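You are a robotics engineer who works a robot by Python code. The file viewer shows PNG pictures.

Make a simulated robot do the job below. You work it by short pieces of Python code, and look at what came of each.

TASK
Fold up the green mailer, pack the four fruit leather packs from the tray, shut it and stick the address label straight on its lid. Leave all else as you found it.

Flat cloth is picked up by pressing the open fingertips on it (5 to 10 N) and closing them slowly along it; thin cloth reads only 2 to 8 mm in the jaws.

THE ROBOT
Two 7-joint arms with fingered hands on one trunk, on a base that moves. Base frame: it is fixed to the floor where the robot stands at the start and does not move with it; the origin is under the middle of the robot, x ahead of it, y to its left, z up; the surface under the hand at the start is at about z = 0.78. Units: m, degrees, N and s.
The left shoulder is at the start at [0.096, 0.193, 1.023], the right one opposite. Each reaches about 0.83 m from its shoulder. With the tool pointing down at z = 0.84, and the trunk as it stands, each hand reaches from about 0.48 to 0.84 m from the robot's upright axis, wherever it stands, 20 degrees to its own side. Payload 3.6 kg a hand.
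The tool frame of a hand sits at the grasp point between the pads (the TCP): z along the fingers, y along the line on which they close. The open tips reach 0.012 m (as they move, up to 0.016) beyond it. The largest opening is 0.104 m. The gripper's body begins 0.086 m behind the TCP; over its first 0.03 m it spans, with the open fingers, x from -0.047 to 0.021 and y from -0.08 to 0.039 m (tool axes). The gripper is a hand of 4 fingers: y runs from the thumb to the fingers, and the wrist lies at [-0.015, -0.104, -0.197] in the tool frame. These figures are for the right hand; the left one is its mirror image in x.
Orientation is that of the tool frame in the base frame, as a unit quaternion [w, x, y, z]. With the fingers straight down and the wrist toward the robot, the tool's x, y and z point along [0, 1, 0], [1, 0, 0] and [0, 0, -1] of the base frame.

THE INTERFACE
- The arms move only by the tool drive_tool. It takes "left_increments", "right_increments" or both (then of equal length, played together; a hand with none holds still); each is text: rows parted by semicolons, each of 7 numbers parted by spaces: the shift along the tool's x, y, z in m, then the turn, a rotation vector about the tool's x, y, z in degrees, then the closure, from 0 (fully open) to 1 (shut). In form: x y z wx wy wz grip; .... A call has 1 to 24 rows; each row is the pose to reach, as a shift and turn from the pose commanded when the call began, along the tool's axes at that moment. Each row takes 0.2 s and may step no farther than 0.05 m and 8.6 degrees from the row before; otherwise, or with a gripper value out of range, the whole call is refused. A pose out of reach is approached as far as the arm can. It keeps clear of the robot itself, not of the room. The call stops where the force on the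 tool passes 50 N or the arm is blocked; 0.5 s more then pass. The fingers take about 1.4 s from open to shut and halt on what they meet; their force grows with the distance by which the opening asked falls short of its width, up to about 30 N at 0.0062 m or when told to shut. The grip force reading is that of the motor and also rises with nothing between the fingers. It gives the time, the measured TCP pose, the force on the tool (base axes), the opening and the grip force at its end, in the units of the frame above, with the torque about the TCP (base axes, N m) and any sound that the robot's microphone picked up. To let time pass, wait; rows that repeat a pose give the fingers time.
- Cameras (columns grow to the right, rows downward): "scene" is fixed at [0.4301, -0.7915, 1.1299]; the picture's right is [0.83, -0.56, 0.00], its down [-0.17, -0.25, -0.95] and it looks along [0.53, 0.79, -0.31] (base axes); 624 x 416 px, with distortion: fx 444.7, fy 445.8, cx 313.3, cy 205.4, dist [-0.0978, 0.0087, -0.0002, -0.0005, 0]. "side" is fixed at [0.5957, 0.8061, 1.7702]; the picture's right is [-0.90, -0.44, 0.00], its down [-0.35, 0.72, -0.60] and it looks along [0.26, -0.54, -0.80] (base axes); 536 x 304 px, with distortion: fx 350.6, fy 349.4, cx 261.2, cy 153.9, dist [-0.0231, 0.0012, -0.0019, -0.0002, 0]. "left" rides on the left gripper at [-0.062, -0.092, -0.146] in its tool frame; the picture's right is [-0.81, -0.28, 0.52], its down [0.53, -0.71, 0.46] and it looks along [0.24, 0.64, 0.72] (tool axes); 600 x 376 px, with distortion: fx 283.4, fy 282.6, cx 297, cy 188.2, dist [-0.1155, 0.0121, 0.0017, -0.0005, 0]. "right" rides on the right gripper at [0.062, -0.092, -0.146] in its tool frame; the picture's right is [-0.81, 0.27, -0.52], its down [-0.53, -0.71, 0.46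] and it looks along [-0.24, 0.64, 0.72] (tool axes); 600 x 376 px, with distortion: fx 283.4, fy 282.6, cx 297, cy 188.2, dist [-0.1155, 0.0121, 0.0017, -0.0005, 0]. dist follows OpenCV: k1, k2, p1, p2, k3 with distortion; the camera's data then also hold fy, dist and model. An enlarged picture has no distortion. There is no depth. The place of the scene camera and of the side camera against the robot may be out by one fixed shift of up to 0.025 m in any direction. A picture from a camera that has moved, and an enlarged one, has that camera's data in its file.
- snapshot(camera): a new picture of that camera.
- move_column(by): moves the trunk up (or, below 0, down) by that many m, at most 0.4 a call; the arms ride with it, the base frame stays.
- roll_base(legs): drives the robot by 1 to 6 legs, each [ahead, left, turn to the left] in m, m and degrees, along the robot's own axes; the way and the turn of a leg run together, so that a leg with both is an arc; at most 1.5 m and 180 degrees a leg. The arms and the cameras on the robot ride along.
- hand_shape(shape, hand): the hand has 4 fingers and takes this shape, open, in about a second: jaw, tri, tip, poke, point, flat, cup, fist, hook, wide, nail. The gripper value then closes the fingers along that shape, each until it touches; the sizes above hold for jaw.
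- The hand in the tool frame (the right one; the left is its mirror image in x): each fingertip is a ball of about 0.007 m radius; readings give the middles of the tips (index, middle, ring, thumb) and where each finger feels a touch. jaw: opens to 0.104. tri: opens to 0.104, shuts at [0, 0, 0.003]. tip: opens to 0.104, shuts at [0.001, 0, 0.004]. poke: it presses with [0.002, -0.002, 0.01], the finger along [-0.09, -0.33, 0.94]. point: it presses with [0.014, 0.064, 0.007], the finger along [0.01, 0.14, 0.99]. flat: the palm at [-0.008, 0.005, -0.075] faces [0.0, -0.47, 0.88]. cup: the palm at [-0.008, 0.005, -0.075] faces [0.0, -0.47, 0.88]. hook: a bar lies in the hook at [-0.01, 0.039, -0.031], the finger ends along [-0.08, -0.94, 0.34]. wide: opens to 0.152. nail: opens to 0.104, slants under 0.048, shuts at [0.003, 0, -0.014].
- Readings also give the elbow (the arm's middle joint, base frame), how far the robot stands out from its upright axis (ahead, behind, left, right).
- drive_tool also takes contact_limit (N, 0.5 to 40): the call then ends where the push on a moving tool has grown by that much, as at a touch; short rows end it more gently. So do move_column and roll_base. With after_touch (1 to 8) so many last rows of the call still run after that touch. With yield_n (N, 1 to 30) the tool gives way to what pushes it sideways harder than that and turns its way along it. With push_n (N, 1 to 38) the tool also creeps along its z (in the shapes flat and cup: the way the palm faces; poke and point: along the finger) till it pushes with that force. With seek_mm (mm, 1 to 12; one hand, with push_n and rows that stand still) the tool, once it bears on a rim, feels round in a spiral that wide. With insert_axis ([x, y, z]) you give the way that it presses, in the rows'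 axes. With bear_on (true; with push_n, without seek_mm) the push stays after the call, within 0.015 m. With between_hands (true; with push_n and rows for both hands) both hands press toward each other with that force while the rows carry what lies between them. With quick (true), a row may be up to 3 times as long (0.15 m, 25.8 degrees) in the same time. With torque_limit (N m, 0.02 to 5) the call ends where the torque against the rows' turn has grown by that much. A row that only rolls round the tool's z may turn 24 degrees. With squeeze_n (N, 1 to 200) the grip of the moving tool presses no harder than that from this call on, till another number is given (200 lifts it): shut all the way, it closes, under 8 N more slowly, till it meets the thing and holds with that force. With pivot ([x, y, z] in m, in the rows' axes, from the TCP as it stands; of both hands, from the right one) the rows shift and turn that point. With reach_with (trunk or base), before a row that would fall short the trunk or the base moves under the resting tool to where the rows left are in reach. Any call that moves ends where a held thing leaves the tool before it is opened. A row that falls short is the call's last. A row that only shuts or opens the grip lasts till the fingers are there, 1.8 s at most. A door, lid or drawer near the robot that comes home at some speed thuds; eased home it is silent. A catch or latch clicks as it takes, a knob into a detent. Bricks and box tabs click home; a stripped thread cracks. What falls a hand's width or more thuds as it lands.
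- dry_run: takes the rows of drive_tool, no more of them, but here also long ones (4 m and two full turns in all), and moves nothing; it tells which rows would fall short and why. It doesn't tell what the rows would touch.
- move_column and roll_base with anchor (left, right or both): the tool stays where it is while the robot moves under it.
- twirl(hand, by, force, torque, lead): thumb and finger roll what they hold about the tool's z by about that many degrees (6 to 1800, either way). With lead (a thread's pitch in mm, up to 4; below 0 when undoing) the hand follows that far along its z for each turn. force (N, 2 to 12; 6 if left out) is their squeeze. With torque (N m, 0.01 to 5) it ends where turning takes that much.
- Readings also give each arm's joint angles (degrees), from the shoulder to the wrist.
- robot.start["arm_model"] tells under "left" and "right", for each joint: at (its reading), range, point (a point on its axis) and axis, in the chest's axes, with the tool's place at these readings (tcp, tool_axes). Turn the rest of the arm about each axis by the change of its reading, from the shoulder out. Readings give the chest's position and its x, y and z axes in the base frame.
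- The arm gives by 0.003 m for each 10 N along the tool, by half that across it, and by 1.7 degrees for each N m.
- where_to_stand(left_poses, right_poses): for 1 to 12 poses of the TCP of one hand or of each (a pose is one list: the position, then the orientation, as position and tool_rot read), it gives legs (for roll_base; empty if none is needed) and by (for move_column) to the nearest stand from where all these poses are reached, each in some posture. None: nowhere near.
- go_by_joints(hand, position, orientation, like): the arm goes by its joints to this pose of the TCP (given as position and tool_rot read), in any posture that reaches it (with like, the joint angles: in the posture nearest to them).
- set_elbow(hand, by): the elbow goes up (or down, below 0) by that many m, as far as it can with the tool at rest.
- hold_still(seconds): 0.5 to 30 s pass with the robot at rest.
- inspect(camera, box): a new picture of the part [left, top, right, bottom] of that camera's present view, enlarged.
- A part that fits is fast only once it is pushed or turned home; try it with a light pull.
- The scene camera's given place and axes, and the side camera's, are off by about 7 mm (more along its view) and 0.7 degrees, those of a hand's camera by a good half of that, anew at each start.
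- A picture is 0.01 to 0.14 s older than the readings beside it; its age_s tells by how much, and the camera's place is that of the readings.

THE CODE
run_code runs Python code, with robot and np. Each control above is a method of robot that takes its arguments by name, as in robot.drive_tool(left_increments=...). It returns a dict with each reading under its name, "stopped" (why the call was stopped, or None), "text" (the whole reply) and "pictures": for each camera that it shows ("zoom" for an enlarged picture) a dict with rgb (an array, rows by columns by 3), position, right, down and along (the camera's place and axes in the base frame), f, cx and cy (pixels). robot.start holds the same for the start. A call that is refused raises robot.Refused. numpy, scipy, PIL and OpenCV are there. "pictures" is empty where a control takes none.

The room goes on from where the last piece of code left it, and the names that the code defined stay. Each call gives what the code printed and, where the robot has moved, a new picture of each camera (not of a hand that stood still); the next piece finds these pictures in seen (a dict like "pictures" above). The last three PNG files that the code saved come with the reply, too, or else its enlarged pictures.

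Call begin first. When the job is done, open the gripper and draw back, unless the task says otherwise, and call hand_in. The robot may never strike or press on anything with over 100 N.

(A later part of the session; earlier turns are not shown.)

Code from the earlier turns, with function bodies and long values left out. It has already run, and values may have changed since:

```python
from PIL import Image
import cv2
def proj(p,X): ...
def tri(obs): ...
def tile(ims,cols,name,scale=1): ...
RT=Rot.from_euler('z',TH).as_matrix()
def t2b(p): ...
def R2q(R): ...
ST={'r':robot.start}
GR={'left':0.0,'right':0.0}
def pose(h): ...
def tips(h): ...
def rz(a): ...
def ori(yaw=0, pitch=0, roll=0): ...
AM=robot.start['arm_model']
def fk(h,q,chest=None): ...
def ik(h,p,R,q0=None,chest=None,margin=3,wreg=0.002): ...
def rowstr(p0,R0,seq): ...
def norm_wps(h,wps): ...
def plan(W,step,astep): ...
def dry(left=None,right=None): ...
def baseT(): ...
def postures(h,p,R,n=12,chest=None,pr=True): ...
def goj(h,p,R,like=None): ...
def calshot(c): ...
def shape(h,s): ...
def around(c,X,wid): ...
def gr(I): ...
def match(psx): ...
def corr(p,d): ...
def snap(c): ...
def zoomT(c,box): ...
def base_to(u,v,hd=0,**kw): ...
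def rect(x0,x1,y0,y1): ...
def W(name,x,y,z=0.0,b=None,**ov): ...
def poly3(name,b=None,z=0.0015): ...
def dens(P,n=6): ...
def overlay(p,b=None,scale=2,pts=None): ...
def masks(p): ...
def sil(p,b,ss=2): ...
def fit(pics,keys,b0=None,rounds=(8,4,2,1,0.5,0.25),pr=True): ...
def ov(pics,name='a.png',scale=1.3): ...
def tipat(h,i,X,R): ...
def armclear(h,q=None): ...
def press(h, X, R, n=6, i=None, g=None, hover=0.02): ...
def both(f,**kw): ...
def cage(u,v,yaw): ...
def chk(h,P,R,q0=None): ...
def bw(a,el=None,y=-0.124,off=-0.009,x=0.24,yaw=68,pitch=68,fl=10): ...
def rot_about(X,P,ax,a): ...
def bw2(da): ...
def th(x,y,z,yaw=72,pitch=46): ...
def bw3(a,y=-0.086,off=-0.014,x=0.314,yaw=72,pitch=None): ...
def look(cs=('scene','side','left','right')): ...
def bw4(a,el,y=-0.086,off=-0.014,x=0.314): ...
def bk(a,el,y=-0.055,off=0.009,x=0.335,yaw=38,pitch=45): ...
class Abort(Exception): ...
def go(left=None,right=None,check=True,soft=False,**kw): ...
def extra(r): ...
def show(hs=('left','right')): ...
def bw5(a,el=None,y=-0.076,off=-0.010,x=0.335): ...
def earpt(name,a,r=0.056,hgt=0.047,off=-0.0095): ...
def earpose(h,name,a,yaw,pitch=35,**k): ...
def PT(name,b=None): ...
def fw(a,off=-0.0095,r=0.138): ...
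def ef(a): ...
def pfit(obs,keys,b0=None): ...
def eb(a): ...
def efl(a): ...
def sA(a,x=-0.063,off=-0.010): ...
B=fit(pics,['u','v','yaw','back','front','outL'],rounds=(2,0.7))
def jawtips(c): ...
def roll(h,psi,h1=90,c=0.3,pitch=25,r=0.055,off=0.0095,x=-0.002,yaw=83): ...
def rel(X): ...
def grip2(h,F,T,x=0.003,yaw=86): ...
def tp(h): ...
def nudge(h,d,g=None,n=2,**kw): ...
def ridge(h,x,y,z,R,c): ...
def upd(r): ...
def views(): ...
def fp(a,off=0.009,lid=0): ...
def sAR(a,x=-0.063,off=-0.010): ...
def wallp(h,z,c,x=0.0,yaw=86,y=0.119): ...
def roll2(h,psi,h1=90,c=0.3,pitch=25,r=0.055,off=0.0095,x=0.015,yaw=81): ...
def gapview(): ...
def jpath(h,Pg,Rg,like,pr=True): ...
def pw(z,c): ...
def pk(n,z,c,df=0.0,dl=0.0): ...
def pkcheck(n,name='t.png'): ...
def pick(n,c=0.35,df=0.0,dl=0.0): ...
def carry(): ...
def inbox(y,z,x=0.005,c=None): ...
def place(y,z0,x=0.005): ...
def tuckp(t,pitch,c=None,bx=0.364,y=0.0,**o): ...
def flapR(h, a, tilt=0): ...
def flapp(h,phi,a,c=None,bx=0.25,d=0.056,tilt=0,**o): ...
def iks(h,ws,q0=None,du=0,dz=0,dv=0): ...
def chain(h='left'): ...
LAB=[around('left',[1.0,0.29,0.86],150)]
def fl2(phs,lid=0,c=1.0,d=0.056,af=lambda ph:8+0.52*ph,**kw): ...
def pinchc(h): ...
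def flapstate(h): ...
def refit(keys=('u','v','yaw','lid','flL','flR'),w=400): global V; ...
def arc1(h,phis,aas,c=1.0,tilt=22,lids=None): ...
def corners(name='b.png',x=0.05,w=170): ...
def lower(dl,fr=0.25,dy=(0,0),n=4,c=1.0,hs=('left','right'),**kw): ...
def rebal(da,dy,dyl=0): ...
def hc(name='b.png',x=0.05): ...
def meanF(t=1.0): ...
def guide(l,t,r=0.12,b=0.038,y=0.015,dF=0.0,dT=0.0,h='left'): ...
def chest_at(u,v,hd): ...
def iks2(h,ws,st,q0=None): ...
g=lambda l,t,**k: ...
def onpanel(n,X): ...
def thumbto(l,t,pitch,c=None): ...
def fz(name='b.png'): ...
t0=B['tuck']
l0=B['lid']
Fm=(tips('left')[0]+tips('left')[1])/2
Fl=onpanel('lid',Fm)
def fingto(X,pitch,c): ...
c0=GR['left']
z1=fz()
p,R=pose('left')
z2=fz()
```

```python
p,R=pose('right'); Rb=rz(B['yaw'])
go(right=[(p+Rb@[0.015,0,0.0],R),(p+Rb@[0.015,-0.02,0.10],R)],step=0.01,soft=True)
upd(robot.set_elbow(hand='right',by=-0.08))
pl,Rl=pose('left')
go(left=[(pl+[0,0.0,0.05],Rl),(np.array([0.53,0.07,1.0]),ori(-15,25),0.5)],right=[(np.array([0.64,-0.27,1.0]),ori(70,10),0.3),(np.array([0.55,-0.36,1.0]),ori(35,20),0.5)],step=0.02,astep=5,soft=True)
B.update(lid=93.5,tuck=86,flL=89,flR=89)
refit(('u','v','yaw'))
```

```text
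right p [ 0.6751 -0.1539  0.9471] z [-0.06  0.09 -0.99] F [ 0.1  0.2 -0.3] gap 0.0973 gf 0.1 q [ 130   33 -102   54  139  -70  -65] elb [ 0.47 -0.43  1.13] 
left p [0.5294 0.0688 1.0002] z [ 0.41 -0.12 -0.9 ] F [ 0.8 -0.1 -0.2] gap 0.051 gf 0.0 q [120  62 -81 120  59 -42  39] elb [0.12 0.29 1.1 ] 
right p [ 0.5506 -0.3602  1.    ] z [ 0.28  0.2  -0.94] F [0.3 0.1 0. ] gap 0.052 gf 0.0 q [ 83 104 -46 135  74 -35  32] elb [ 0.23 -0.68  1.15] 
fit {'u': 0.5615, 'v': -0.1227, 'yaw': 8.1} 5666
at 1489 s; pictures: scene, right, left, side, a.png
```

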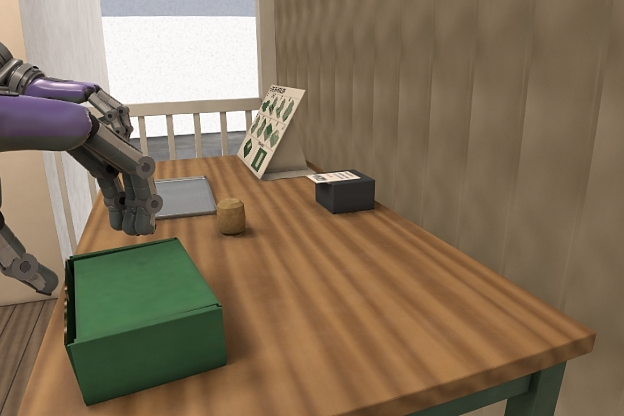

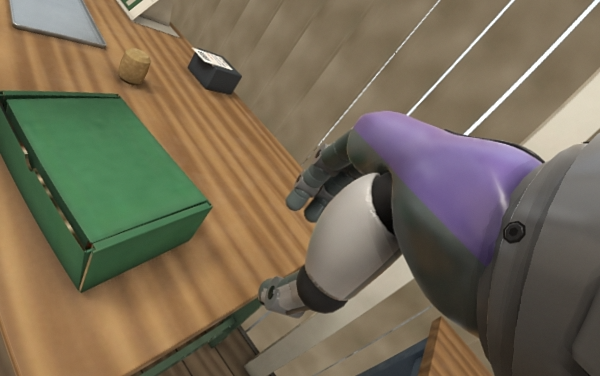

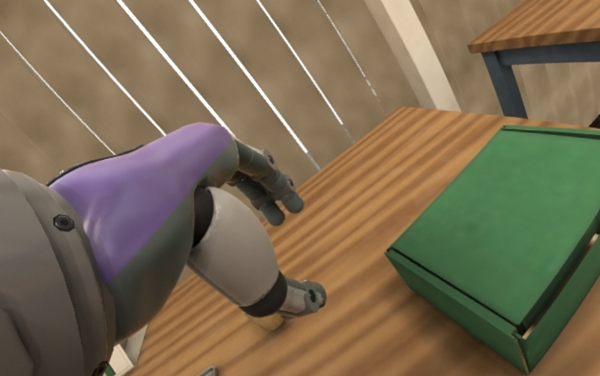

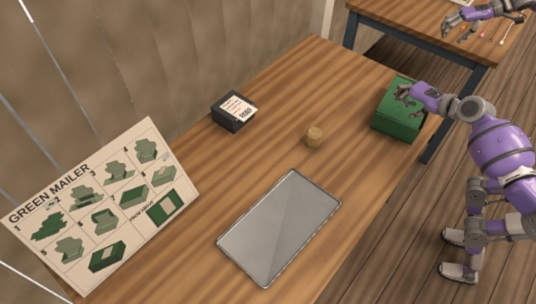

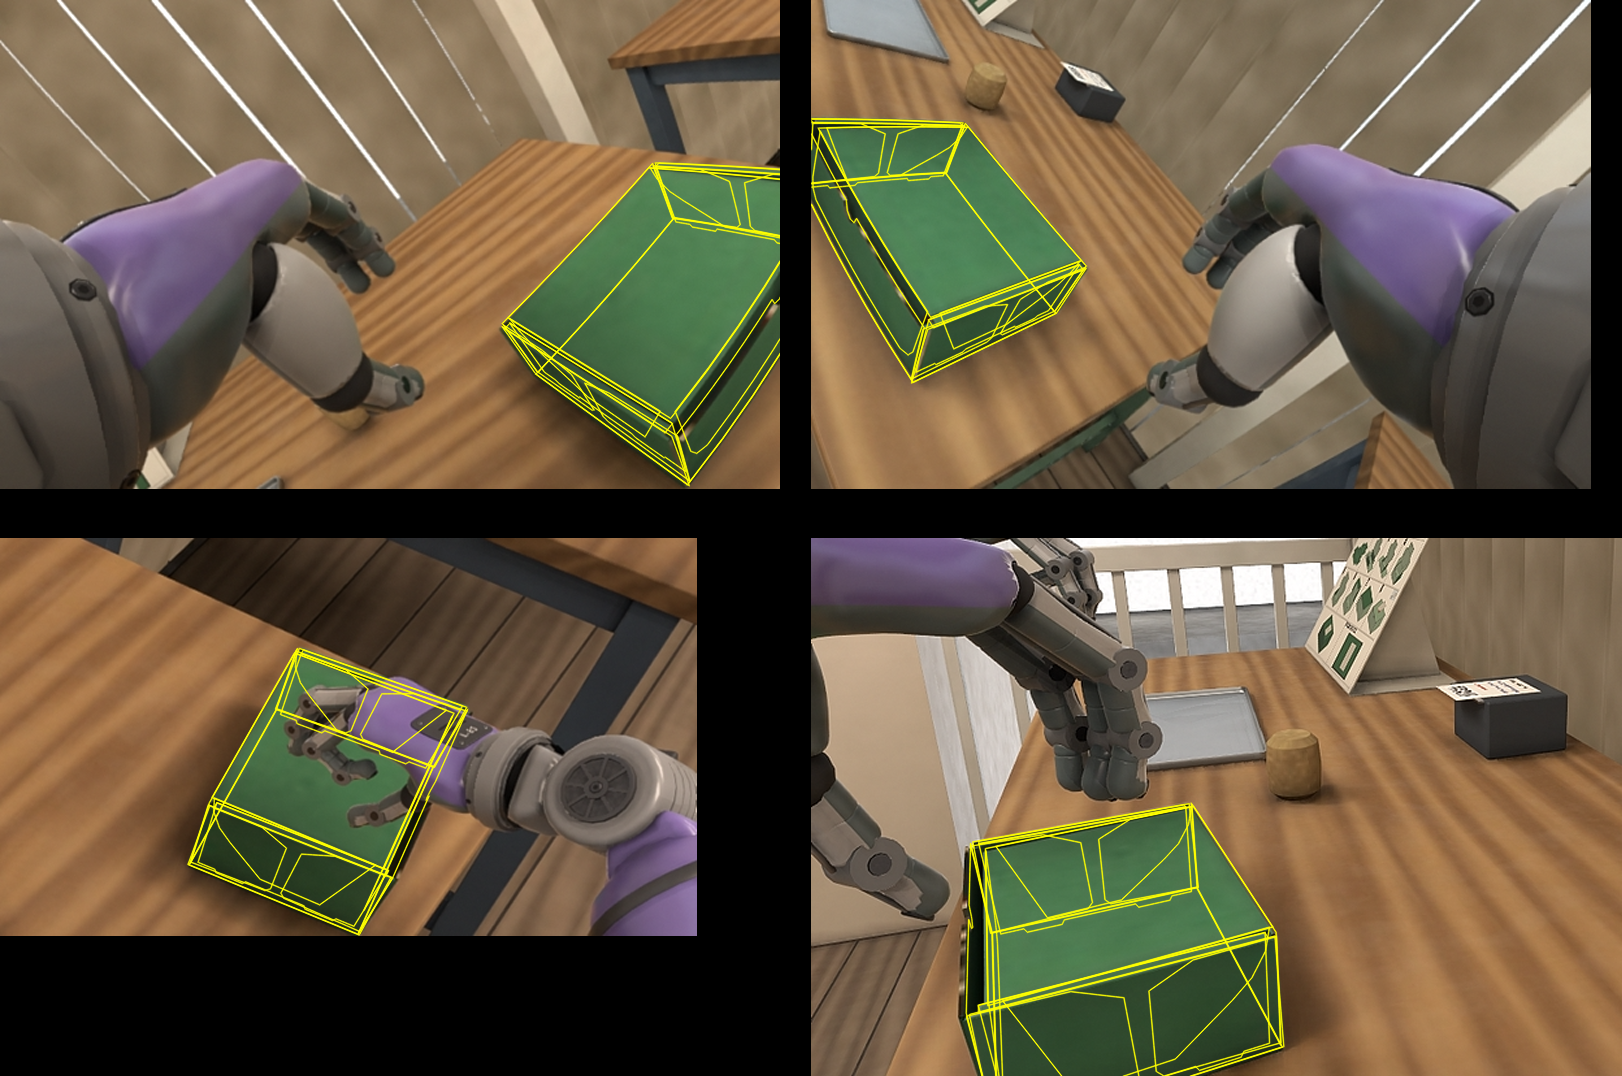

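```python
LS=around('scene',[1.01,0.29,0.84],104); LD=around('side',[1.02,0.29,0.84],88)
tile([LS,LD,LAB[0],LAB[1]],2,'a.png',1.3)
print([p['rgb'].shape for p in (LS,LD,LAB[0],LAB[1])])
```

```text
[(414, 624, 3), (306, 536, 3), (377, 600, 3), (377, 600, 3)]
at 1489 s; pictures: a.png
```

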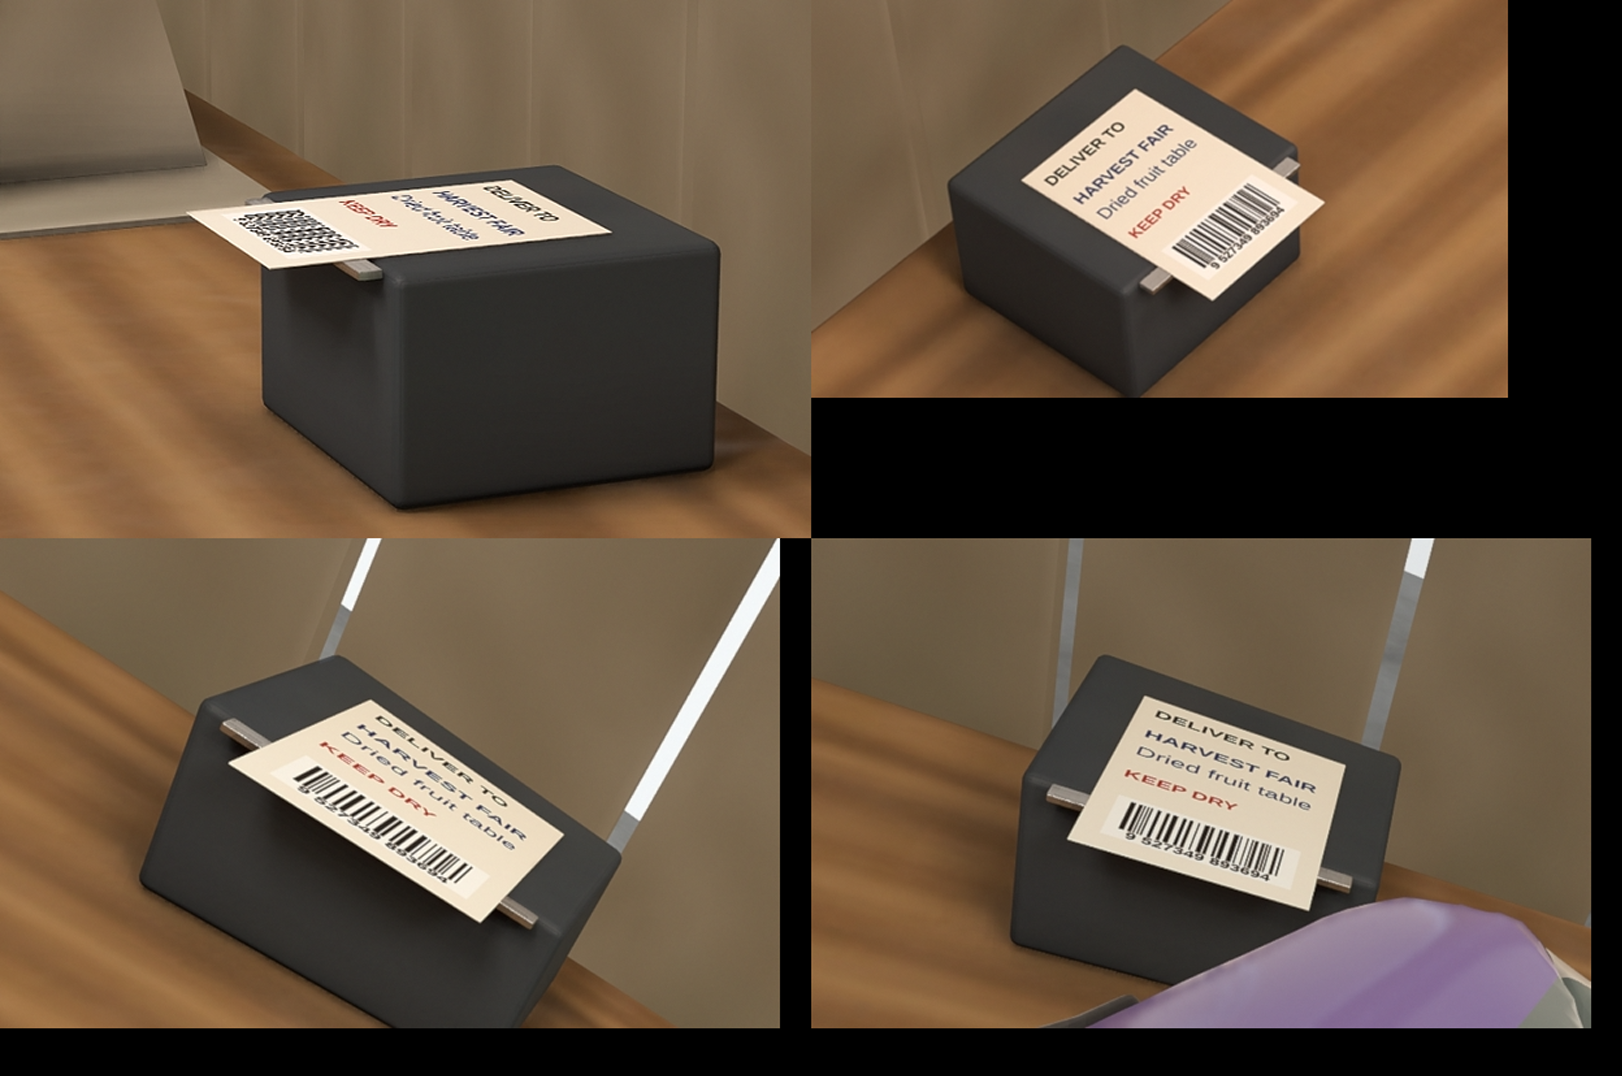

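```python
def uvt(x,y,cx,cy,s=1.3,w=624,h=414): return ((x+0.5)/s-0.5-cx*w,(y+0.5)/s-0.5-cy*h)
PX={'NL':[(187,213),(1213,300),(228,763),(1067,839)],'NR':[(273,269),(1325,202),(481,922),(1309,910)],'FR':[(612,232),(1136,89),(564,833),(1345,766)],'FL':[(516,180),(1022,180),(372,700),(1145,696)],
'barR':[(361,274),(1299,163),(529,921),(1351,884)]}
pics=[LS,LD,LAB[0],LAB[1]]; cell=[(0,0),(1,0),(0,1),(1,1)]
LC={}
for k,v in PX.items():
    r=tri([(p,uvt(*uv,*c)) for p,uv,c in zip(pics,v,cell)]); print(k,r); LC[k]=r[0] if isinstance(r,tuple) else r
print(np.linalg.norm(LC['NL']-LC['NR']),np.linalg.norm(LC['FL']-LC['FR']),np.linalg.norm(LC['NL']-LC['FL']),np.linalg.norm(LC['NR']-LC['FR']))
print(ST['r']['stands out'], ST['r']['text'][-500:])
```

```text
NL (array([0.9511, 0.3317, 0.856 ]), [array([-0.3, -3. ]), array([-1.1,  1. ]), array([1., 3.]), array([1. , 0.7])])
NR (array([0.9518, 0.2551, 0.8557]), [array([-0.9, -2.5]), array([-1.6,  0.5]), array([0.5, 2.9]), array([1. , 0.2])])
FR (array([1.065 , 0.2556, 0.8565]), [array([-0.4, -2.3]), array([-1. ,  0.6]), array([0.1, 2.6]), array([ 0.7, -0.4])])
FL (array([1.0661, 0.3315, 0.8563]), [array([-1.4, -1.7]), array([-1.5,  0. ]), array([0.3, 2.3]), array([1.2, 0.4])])
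barR (array([0.9764, 0.244 , 0.8552]), [array([ 0.2, -4.2]), array([-1.5,  1.5]), array([2.9, 2.9]), array([-0.8,  1.5])])
0.07656597696733008 0.07591663866243062 0.11495051245811848 0.11320669019739293
[0.62, 0.277, 0.522, 0.572] 3]]
right_joint angles: [83.2, 103.8, -45.6, 135.2, 74.3, -35.1, 31.8]
right_elbow: [0.0578, -0.7143, 1.1545]
left joints allow a turn about the tool's z of: [190.0, -140.0]
right joints allow a turn about the tool's z of: [130.0, -200.0]
trunk travel left (down, up): [-0.335, 0.201]
robot x, y, heading: [-0.0303, -0.2204, 4.7]
stands out: [0.62, 0.277, 0.522, 0.572]
chest position: [0.0346, -0.2143, 1.1158]
chest axes: [[0.842, 0.0637, -0.5357], [-0.0754, 0.9972, 0.0], [0.5342, 0.0404, 0.8444]]
at 1489 s; pictures: none, as the robot has not moved
```

```python
LP=np.array([0.961,0.2935,0.856])
def Ra(yaw,t): return ori(yaw,90-t)            # thumb below, tool z t degrees below level
def Rf(yaw,t): return ori(yaw,90-t)@rz(180)    # thumb on top
def best(h,P,R,st,dz=0,n=14):
    cp,cR=chest_at(*st); ch=(cp+[0,0,dz],cR); rg=np.array(AM[h]['range']); rs=np.random.RandomState(0); o=[]
    for k in range(n):
        q0=np.array([85,50,-50,90,rs.uniform(-150,150),rs.choice([-60,60]),rs.uniform(-160,160)]); q,e,a=ik(h,P,R,q0,chest=ch)
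        if e<1e-3 and a<0.3: f=fk(h,q,ch); o.append((np.min(np.minimum(q-rg[:,0],rg[:,1]-q)),q,f[2][3],f[2][5]))
    o.sort(key=lambda x:-x[0])
    for m,q,e,w in o[:3]: print('  ',h[0],round(m),np.round(q),'elb',np.round(e,2),'wr',np.round(w,3))
    if not o: print('   none')
for name,R,st in (('a -25',Ra(-25,28),(0.10,0.18,0)),('f 0',Rf(0,22),(0.17,0.10,0)),('f -25',Rf(-25,22),(0.17,0.18,0)),('f +20',Rf(20,22),(0.17,0.05,0))):
    print(name); best('left',LP,R,st)
print('place')
PP=W('base',-0.045,0,0.10)
for name,R,st in (('a -25',Ra(8-25,36),(0.0,-0.2,8)),('f 0',Rf(8,32),(0.0,-0.25,8)),('f -25',Rf(8-25,32),(0.0,-0.2,8)),('f -25',Rf(8-25,32),(-0.08,-0.2,8))):
    print(name); best('left',PP,R,st)
```

```text
a -25
   none
f 0
   l 45 [ 117.   22.  -97.   49. -105.   53.   35.] elb [0.55 0.38 1.08] wr [0.817 0.279 1.027]
   l 45 [ 111.   22.  -82.   49. -116.   59.   32.] elb [0.55 0.38 1.05] wr [0.817 0.278 1.027]
   l 42 [ 108.   22.  -74.   49. -122.   62.   30.] elb [0.55 0.38 1.04] wr [0.817 0.278 1.027]
f -25
   l 41 [112.  18. -84.  45. -99.  54.   2.] elb [0.55 0.44 1.06] wr [0.824 0.341 1.027]
   l 41 [ 110.   18.  -78.   45. -105.   56.    1.] elb [0.55 0.44 1.05] wr [0.824 0.341 1.027]
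   l 40 [ 106.   17.  -67.   45. -113.   60.   -0.] elb [0.55 0.44 1.03] wr [0.824 0.341 1.027]
f +20
   l 39 [ 113.   19.  -86.   41. -120.   62.   49.] elb [0.56 0.31 1.06] wr [0.831 0.23  1.027]
   l 39 [ 112.   18.  -82.   41.   57.  -64. -132.] elb [0.55 0.31 1.05] wr [0.831 0.23  1.027]
   l 38 [ 121.   18. -109.   41. -101.   55.   52.] elb [0.56 0.31 1.09] wr [0.831 0.23  1.027]
place
a -25
   l 18 [ 52.  36. -54. 126. -36. -42.  68.] elb [0.14 0.18 0.86] wr [ 0.31  -0.05   0.912]
   l 18 [ 52.  36. -54. 126. -36. -42.  69.] elb [0.14 0.18 0.86] wr [ 0.31  -0.05   0.912]
   l 18 [ 37.  22. -35. 126. -21. -32.  39.] elb [0.09 0.11 0.81] wr [ 0.31  -0.05   0.912]
f 0
   l 29 [ 123.   29.  -96.  115. -114.   84.   89.] elb [0.32 0.12 1.1 ] wr [ 0.408 -0.16   1.074]
   l 29 [123.  29. -97. 115.  67. -83. -91.] elb [0.32 0.12 1.11] wr [ 0.408 -0.16   1.074]
   l 26 [ 116.   29.  -89.  115. -117.   89.   86.] elb [0.32 0.12 1.08] wr [ 0.408 -0.16   1.074]
f -25
   l 28 [ 115.   29.  -88.  116. -115.   82.   63.] elb [0.32 0.17 1.07] wr [ 0.405 -0.111  1.074]
   l 28 [ 115.   29.  -88.  116. -115.   81.   63.] elb [0.32 0.17 1.07] wr [ 0.405 -0.111  1.074]
   l 28 [ 112.   29.  -85.  116.   64.  -84. -118.] elb [0.32 0.17 1.06] wr [ 0.406 -0.111  1.074]
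f -25
   l 44 [ 122.   23.  -96.   96. -107.   71.   52.] elb [0.26 0.14 1.1 ] wr [ 0.405 -0.111  1.074]
   l 38 [ 116.   23.  -87.   96.   68.  -77. -131.] elb [0.26 0.14 1.07] wr [ 0.406 -0.111  1.074]
   l 38 [ 115.   23.  -87.   96. -112.   77.   49.] elb [0.26 0.14 1.07] wr [ 0.405 -0.111  1.074]
at 1489 s; pictures: none, as the robot has not moved
```

```python
z=zoomT('side',[380,120,536,304]); 
im=cv2.resize(z['rgb'],None,fx=2,fy=2,interpolation=cv2.INTER_CUBIC)
b=baseT()
for zz,col in ((0.0,(255,255,0)),(0.45,(0,255,255)),(0.75,(255,0,0))):
    for du in (0,0.1,0.2,0.3):
        P=np.array([np.array([b[0],b[1],zz])+rz(b[2])@np.array([du,v,0]) for v in (-0.2,0.2)]); q=(proj(z,P)*2).astype(int)
        cv2.line(im,tuple(q[0]),tuple(q[1]),col,1); cv2.putText(im,str(du),tuple(q[1]),0,0.5,col,1)
Image.fromarray(im).save('a.png')
r=robot.where_to_stand(left_poses=[[float(x) for x in t2b(LP)]+R2q(RT@Rf(0,22))]); print(r['text'][:500])
```

```text
legs: [[0.375, 0.15, 0.0]]
by: 0.0
at 1489 s; pictures: scene, side, a.png
```

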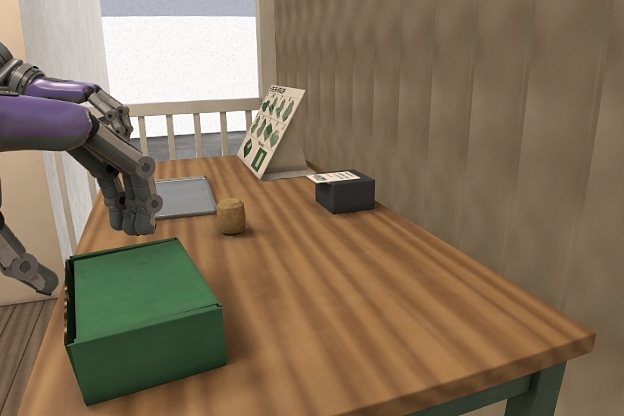

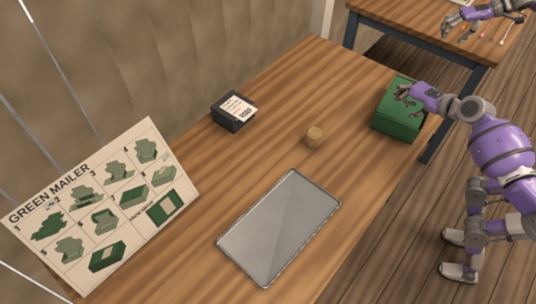

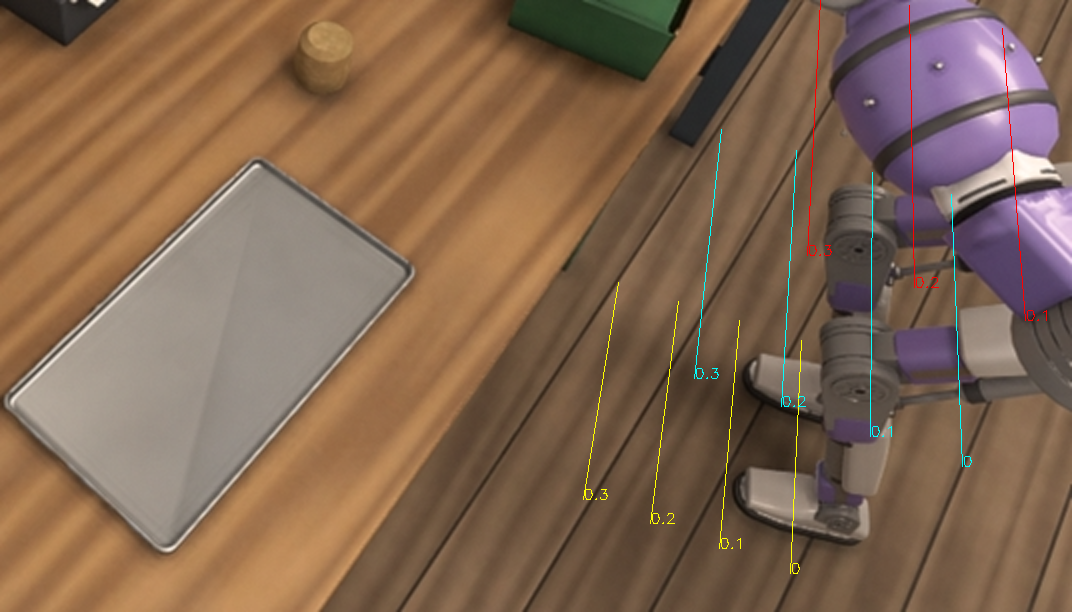

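```python
base_to(0.02,0.10,0); show()
L=[(np.array([0.64,0.30,1.0]),ori(0,40)@rz(60),0.6),(np.array([0.70,0.29,0.99]),ori(0,55)@rz(120)),(np.array([0.74,0.29,0.96]),Rf(0,22))]
dry(left=L); iks('left',L)
```

```text
base [ 0.0754  0.0949 -0.8   ] None []
left p [0.6469 0.2082 1.0008] z [ 0.35 -0.24 -0.9 ] F [-0.   0.2 -0.2] gap 0.0516 gf 0.0 q [120  62 -81 120  59 -42  39] elb [0.33 0.55 1.1 ] 
right p [ 0.5297 -0.2054  0.9992] z [ 0.33  0.1  -0.94] F [-0.  -1.1 -0.1] gap 0.052 gf 0.1 q [ 83 104 -46 135  75 -35  32] elb [ 0.12 -0.41  1.15] 
every row is in reach
left fingertips at the last pose, as now bent (base frame): [[0.781, 0.117, 0.928], [0.777, 0.1, 0.928], [0.734, 0.093, 0.987], [0.802, 0.103, 0.99]]
l [0.64 0.3  1.  ] [121.  76. -84. 121.  73. -30. -17.] 0.0 0.0 elb [0.26 0.58 1.11] wr [0.48 0.4  1.13]
l [0.7  0.29 0.99] [123.  59. -81. 100.  97. -54. -96.] 0.0 0.0 elb [0.34 0.54 1.11] wr [0.58 0.37 1.16]
l [0.74 0.29 0.96] [ 131.   45.  -97.   97.   70.  -70. -123.] 0.0 0.0 elb [0.4  0.49 1.14] wr [0.6  0.28 1.13]
at 1493 s; pictures: scene, right, left, side
```

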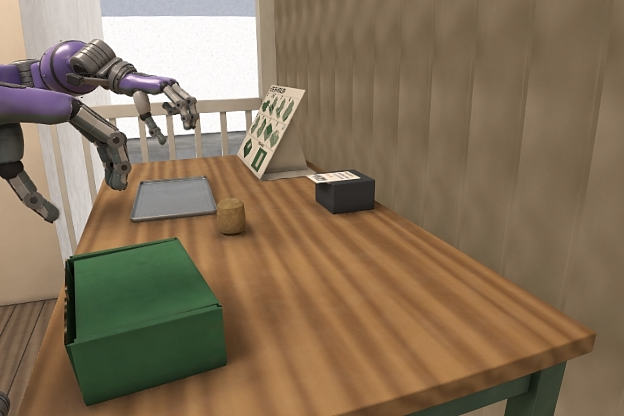

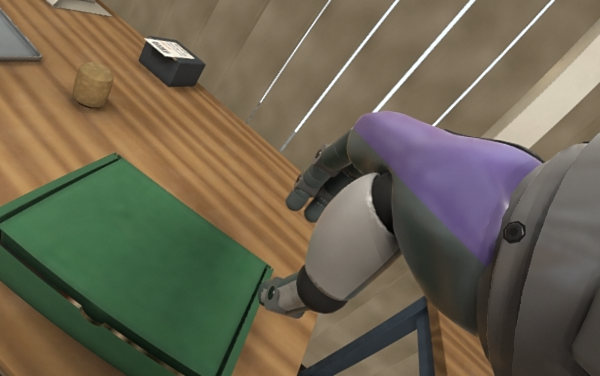

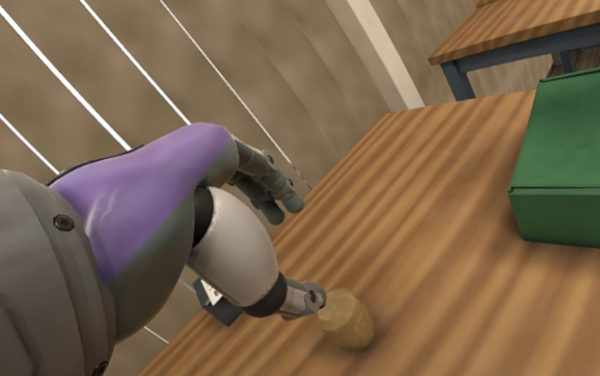

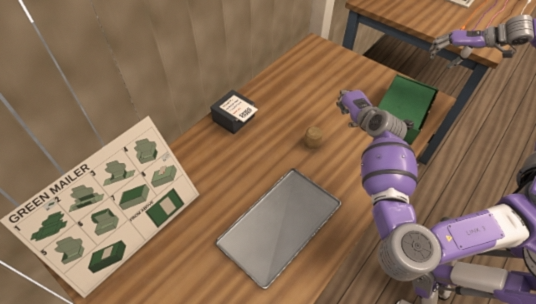

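```python
go(left=L,step=0.02,astep=6)
base_to(0.17,0.095,-0.8)
w=(LP+[-0.07,0,0.02],Rf(0,22),0.62)
dry(left=[w,(LP,Rf(0,22))])
go(left=[w],step=0.015)
L1=snap('left'); Z1=around('left',LP+[0.02,0,0],200)
tile([overlay(Z1,pts=np.array([LC[k] for k in LC]),scale=1.5),around('scene',[0.95,0.29,0.86],130)],2,'a.png')
```

```text
left p [0.7399 0.2912 0.9587] z [ 0.93  0.   -0.37] F [ 0.  -0.1  0.6] gap 0.0418 gf 0.1 q [ 132   45 -100   98   70  -68 -122] elb [0.4  0.48 1.14] 
base [ 0.1669  0.0955 -0.5   ] None []
every row is in reach
left fingertips at the last pose, as now bent (base frame): [[0.998, 0.068, 0.83], [0.994, 0.051, 0.83], [0.949, 0.045, 0.885], [1.016, 0.055, 0.883]]
left p [0.8889 0.294  0.8759] z [ 0.93  0.   -0.37] F [-0.7 -1.1  0.5] gap 0.0399 gf 0.1 q [ 122   37 -101   80   67  -58 -127] elb [0.52 0.45 1.1 ]
at 1503 s; pictures: scene, right, left, side, a.png
```

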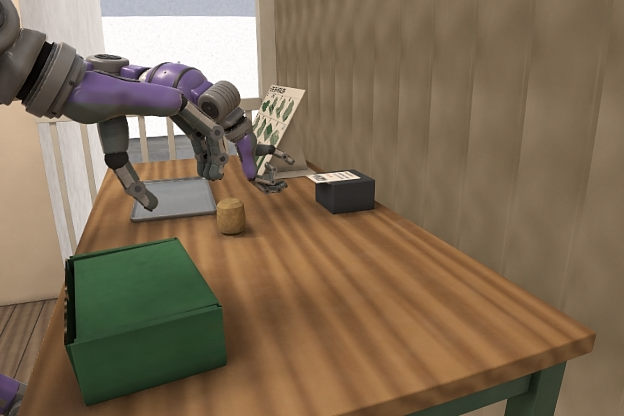

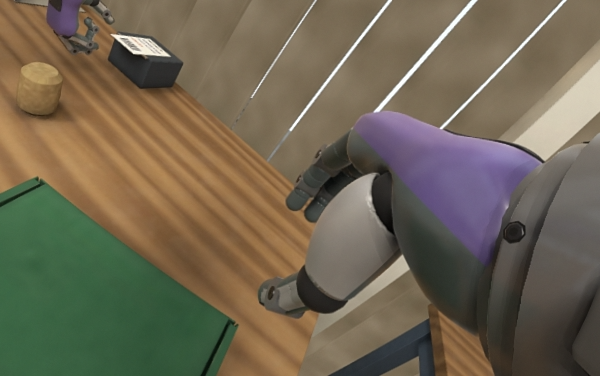

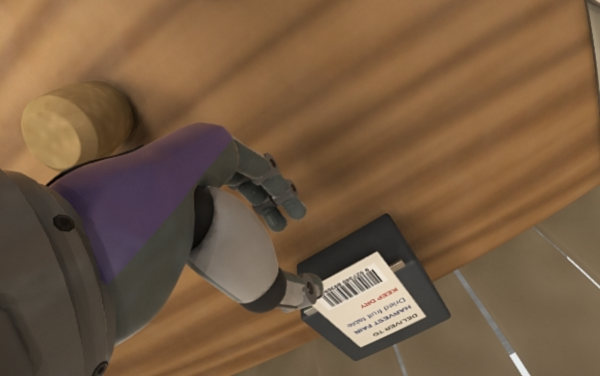

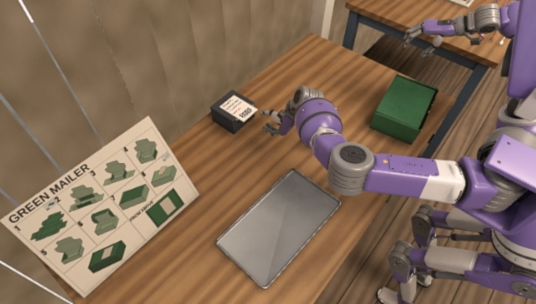

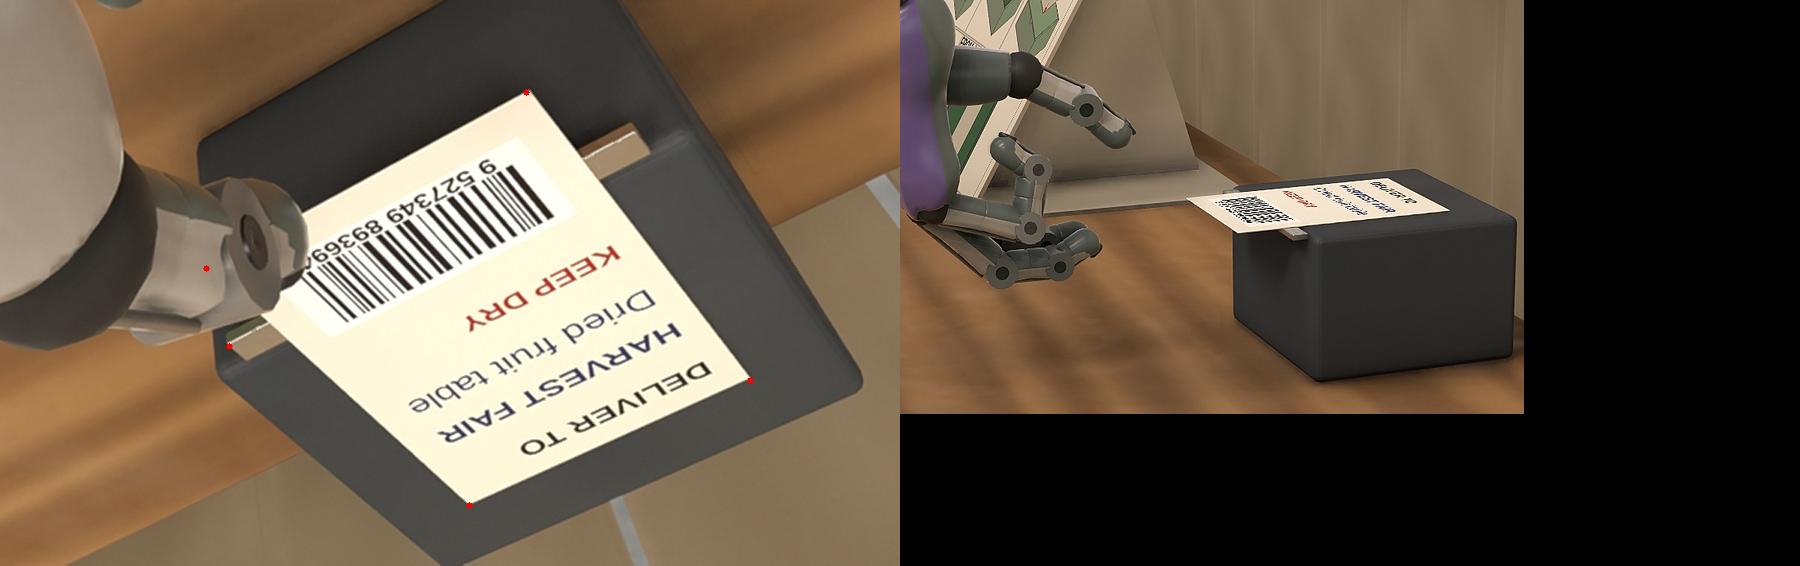

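```python
Rp=Rf(0,15); Pc=np.array([0.9635,0.2935,0.856]); Pp=Pc-0.004*Rp[:,2]
go(left=[(Pp+[-0.045,0,0.003],Rp,0.7)],step=0.01,astep=3)
go(left=[(Pp,Rp,0.7)],step=0.005,contact_limit=2); print(np.round(tips('left'),4))
def lz(X=None,name='a.png',w=220):
    X=pose('left')[0]+[0.03,0,0] if X is None else X
    z=[around('left',X,w),around('scene',X,130)]; tile(z,2,name,1.3); return z
lz();
```

```text
left p [0.915  0.2926 0.8616] z [ 0.97  0.   -0.26] F [-0.6  0.6  0.4] gap 0.0307 gf 0.0 q [ 119   35 -104   75   59  -49 -122] elb [0.52 0.44 1.09] 
left p [0.9597 0.2941 0.8554] z [ 0.97 -0.01 -0.26] F [0.1 0.1 0.6] gap 0.0307 gf 0.0 q [ 117   27 -101   57   67  -46 -136] elb [0.54 0.4  1.08] 
[[0.9576 0.3027 0.8318]
 [0.9574 0.2855 0.8325]
 [0.908  0.2694 0.8766]
 [0.9687 0.2941 0.8768]]
at 1506 s; pictures: scene, left, side, a.png
```

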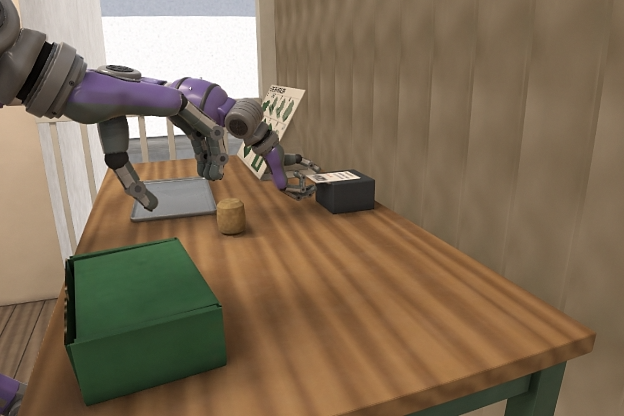

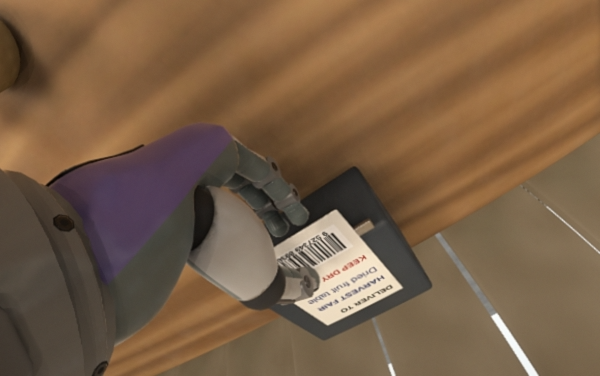

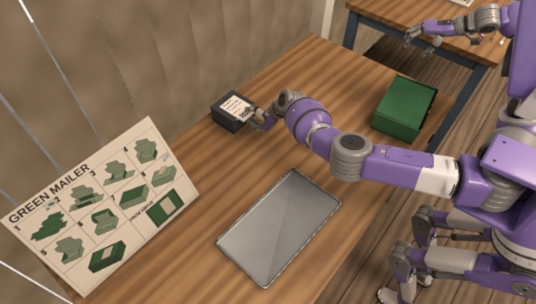

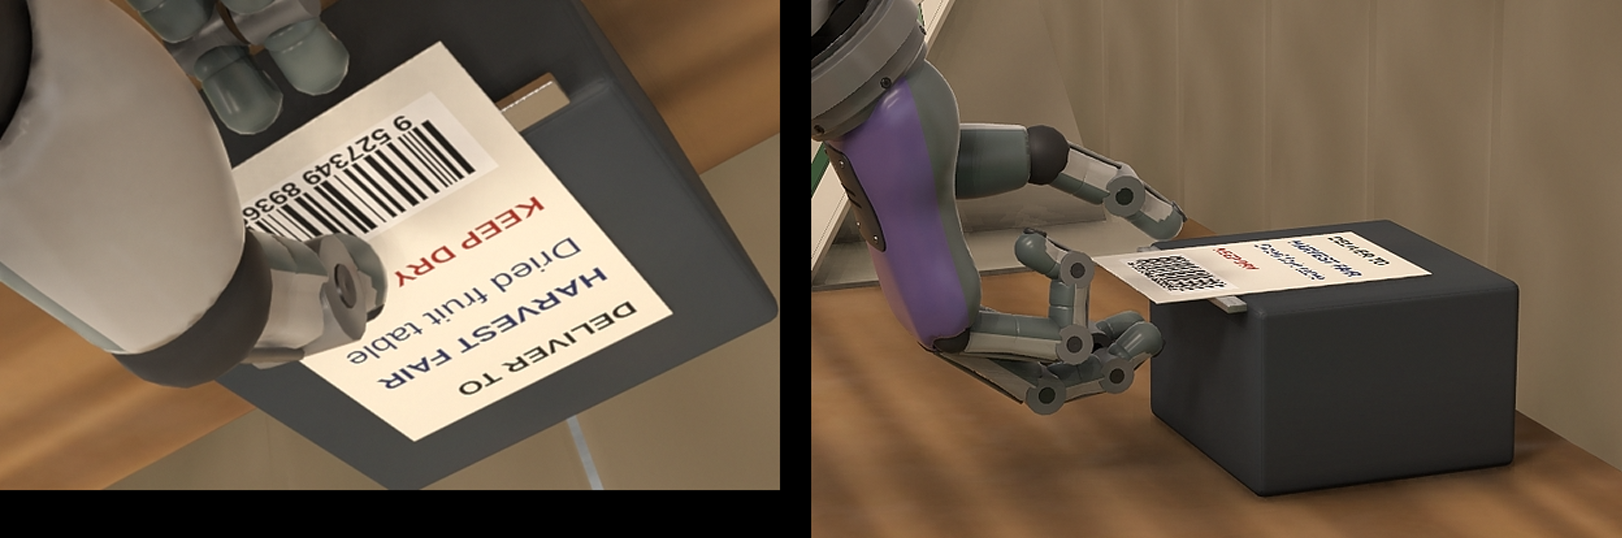

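```python
Pq=Pp+[0.0005,0,0.0008]
go(left=[(Pq,Rp,c) for c in (0.7,0.75,0.8,0.84,0.88,0.91,0.94,0.97,1.0,1.0,1.0,1.0,1.0,1.0,1.0)],squeeze_n=10,soft=True); print(np.round(tips('left'),4)); meanF(); show(['left']); lz();
```

```text
left p [0.9607 0.2928 0.8587] z [ 0.96  0.   -0.26] F [ 0.3 -0.1  1.5] gap 0.003 gf 10.1 q [ 117   26 -101   57   67  -46 -135] elb [0.54 0.4  1.08] {'i': [-0.009, 0.002, 0.003], 'm': [0.009, 0.002, 0.001], 't': [-0.0, 0.001, 0.003]}
[[0.9634 0.3018 0.8511]
 [0.9624 0.2845 0.8503]
 [0.8984 0.2675 0.8808]
 [0.9628 0.2932 0.8624]]
{'left': array([-0.17,  0.23,  0.19]), 'right': array([-0.1 , -0.26,  0.01])}
left p [0.9607 0.2927 0.8587] z [ 0.96  0.   -0.26] F [-0.5 -0.7 -0.9] gap 0.003 gf 9.9 q [ 117   26 -101   57   67  -46 -135] elb [0.54 0.4  1.08] {'i': [-0.008, 0.002, 0.002], 'm': [0.009, 0.002, 0.001], 't': [0.0, 0.001, 0.003]}
at 1512 s; pictures: scene, left, side, a.png
```

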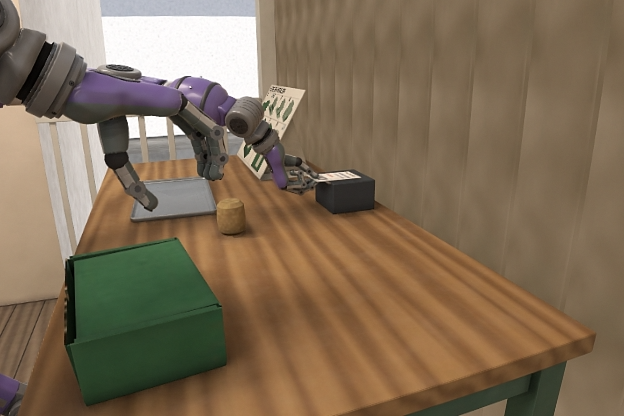

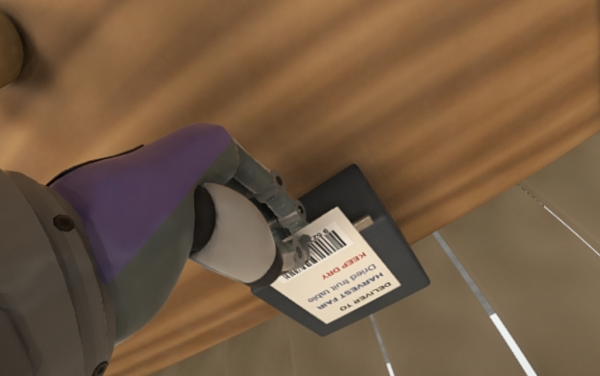

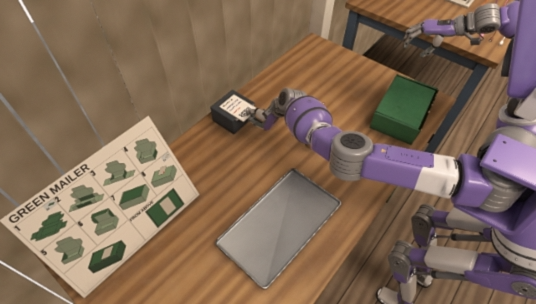

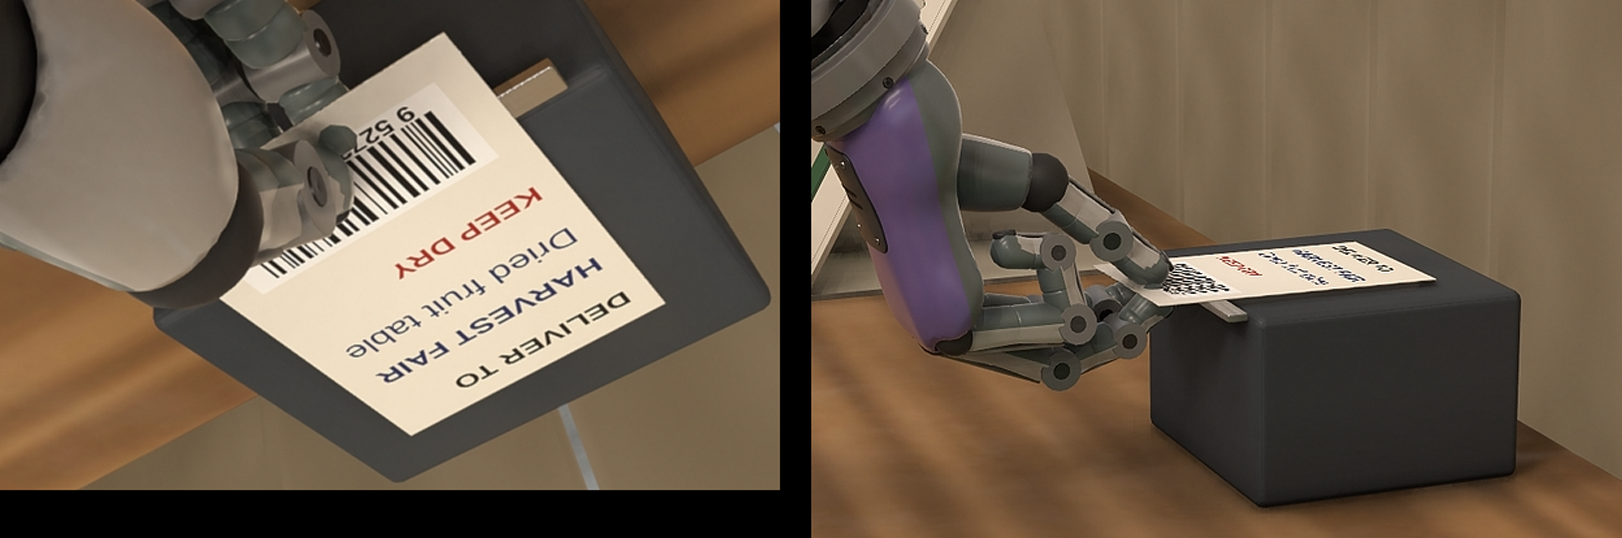

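```python
p,R=pose('left')
go(left=[(p+[-0.004,0,0.015],R)],step=0.002,contact_limit=4,soft=True); meanF(); z1=lz()
p,R=pose('left')
go(left=[(p+[-0.01,0,0.035],R)],step=0.004,contact_limit=4,soft=True); z2=lz(); tile(z1+z2,2,'a.png',1.3)
```

```text
left p [0.9578 0.293  0.8742] z [ 0.97  0.   -0.26] F [-0.7 -0.3  0.3] gap 0.003 gf 9.8 q [ 118   28 -100   60   67  -48 -135] elb [0.54 0.41 1.09] {'i': [-0.008, 0.001, 0.002], 'm': [0.009, 0.002, 0.003], 't': [0.0, 0.001, 0.004]}
{'left': array([0.02, 0.24, 0.06]), 'right': array([-0.21,  0.09, -0.36])}
left p [0.9472 0.2925 0.9093] z [ 0.96  0.   -0.27] F [ 0.  -0.1  0.5] gap 0.0024 gf 10.5 q [ 122   31  -99   66   67  -52 -133] elb [0.54 0.42 1.1 ] {'i': [-0.008, 0.002, 0.002], 'm': [0.009, 0.003, 0.003], 't': [0.0, 0.001, 0.003]}
at 1518 s; pictures: scene, left, side, a.png
```

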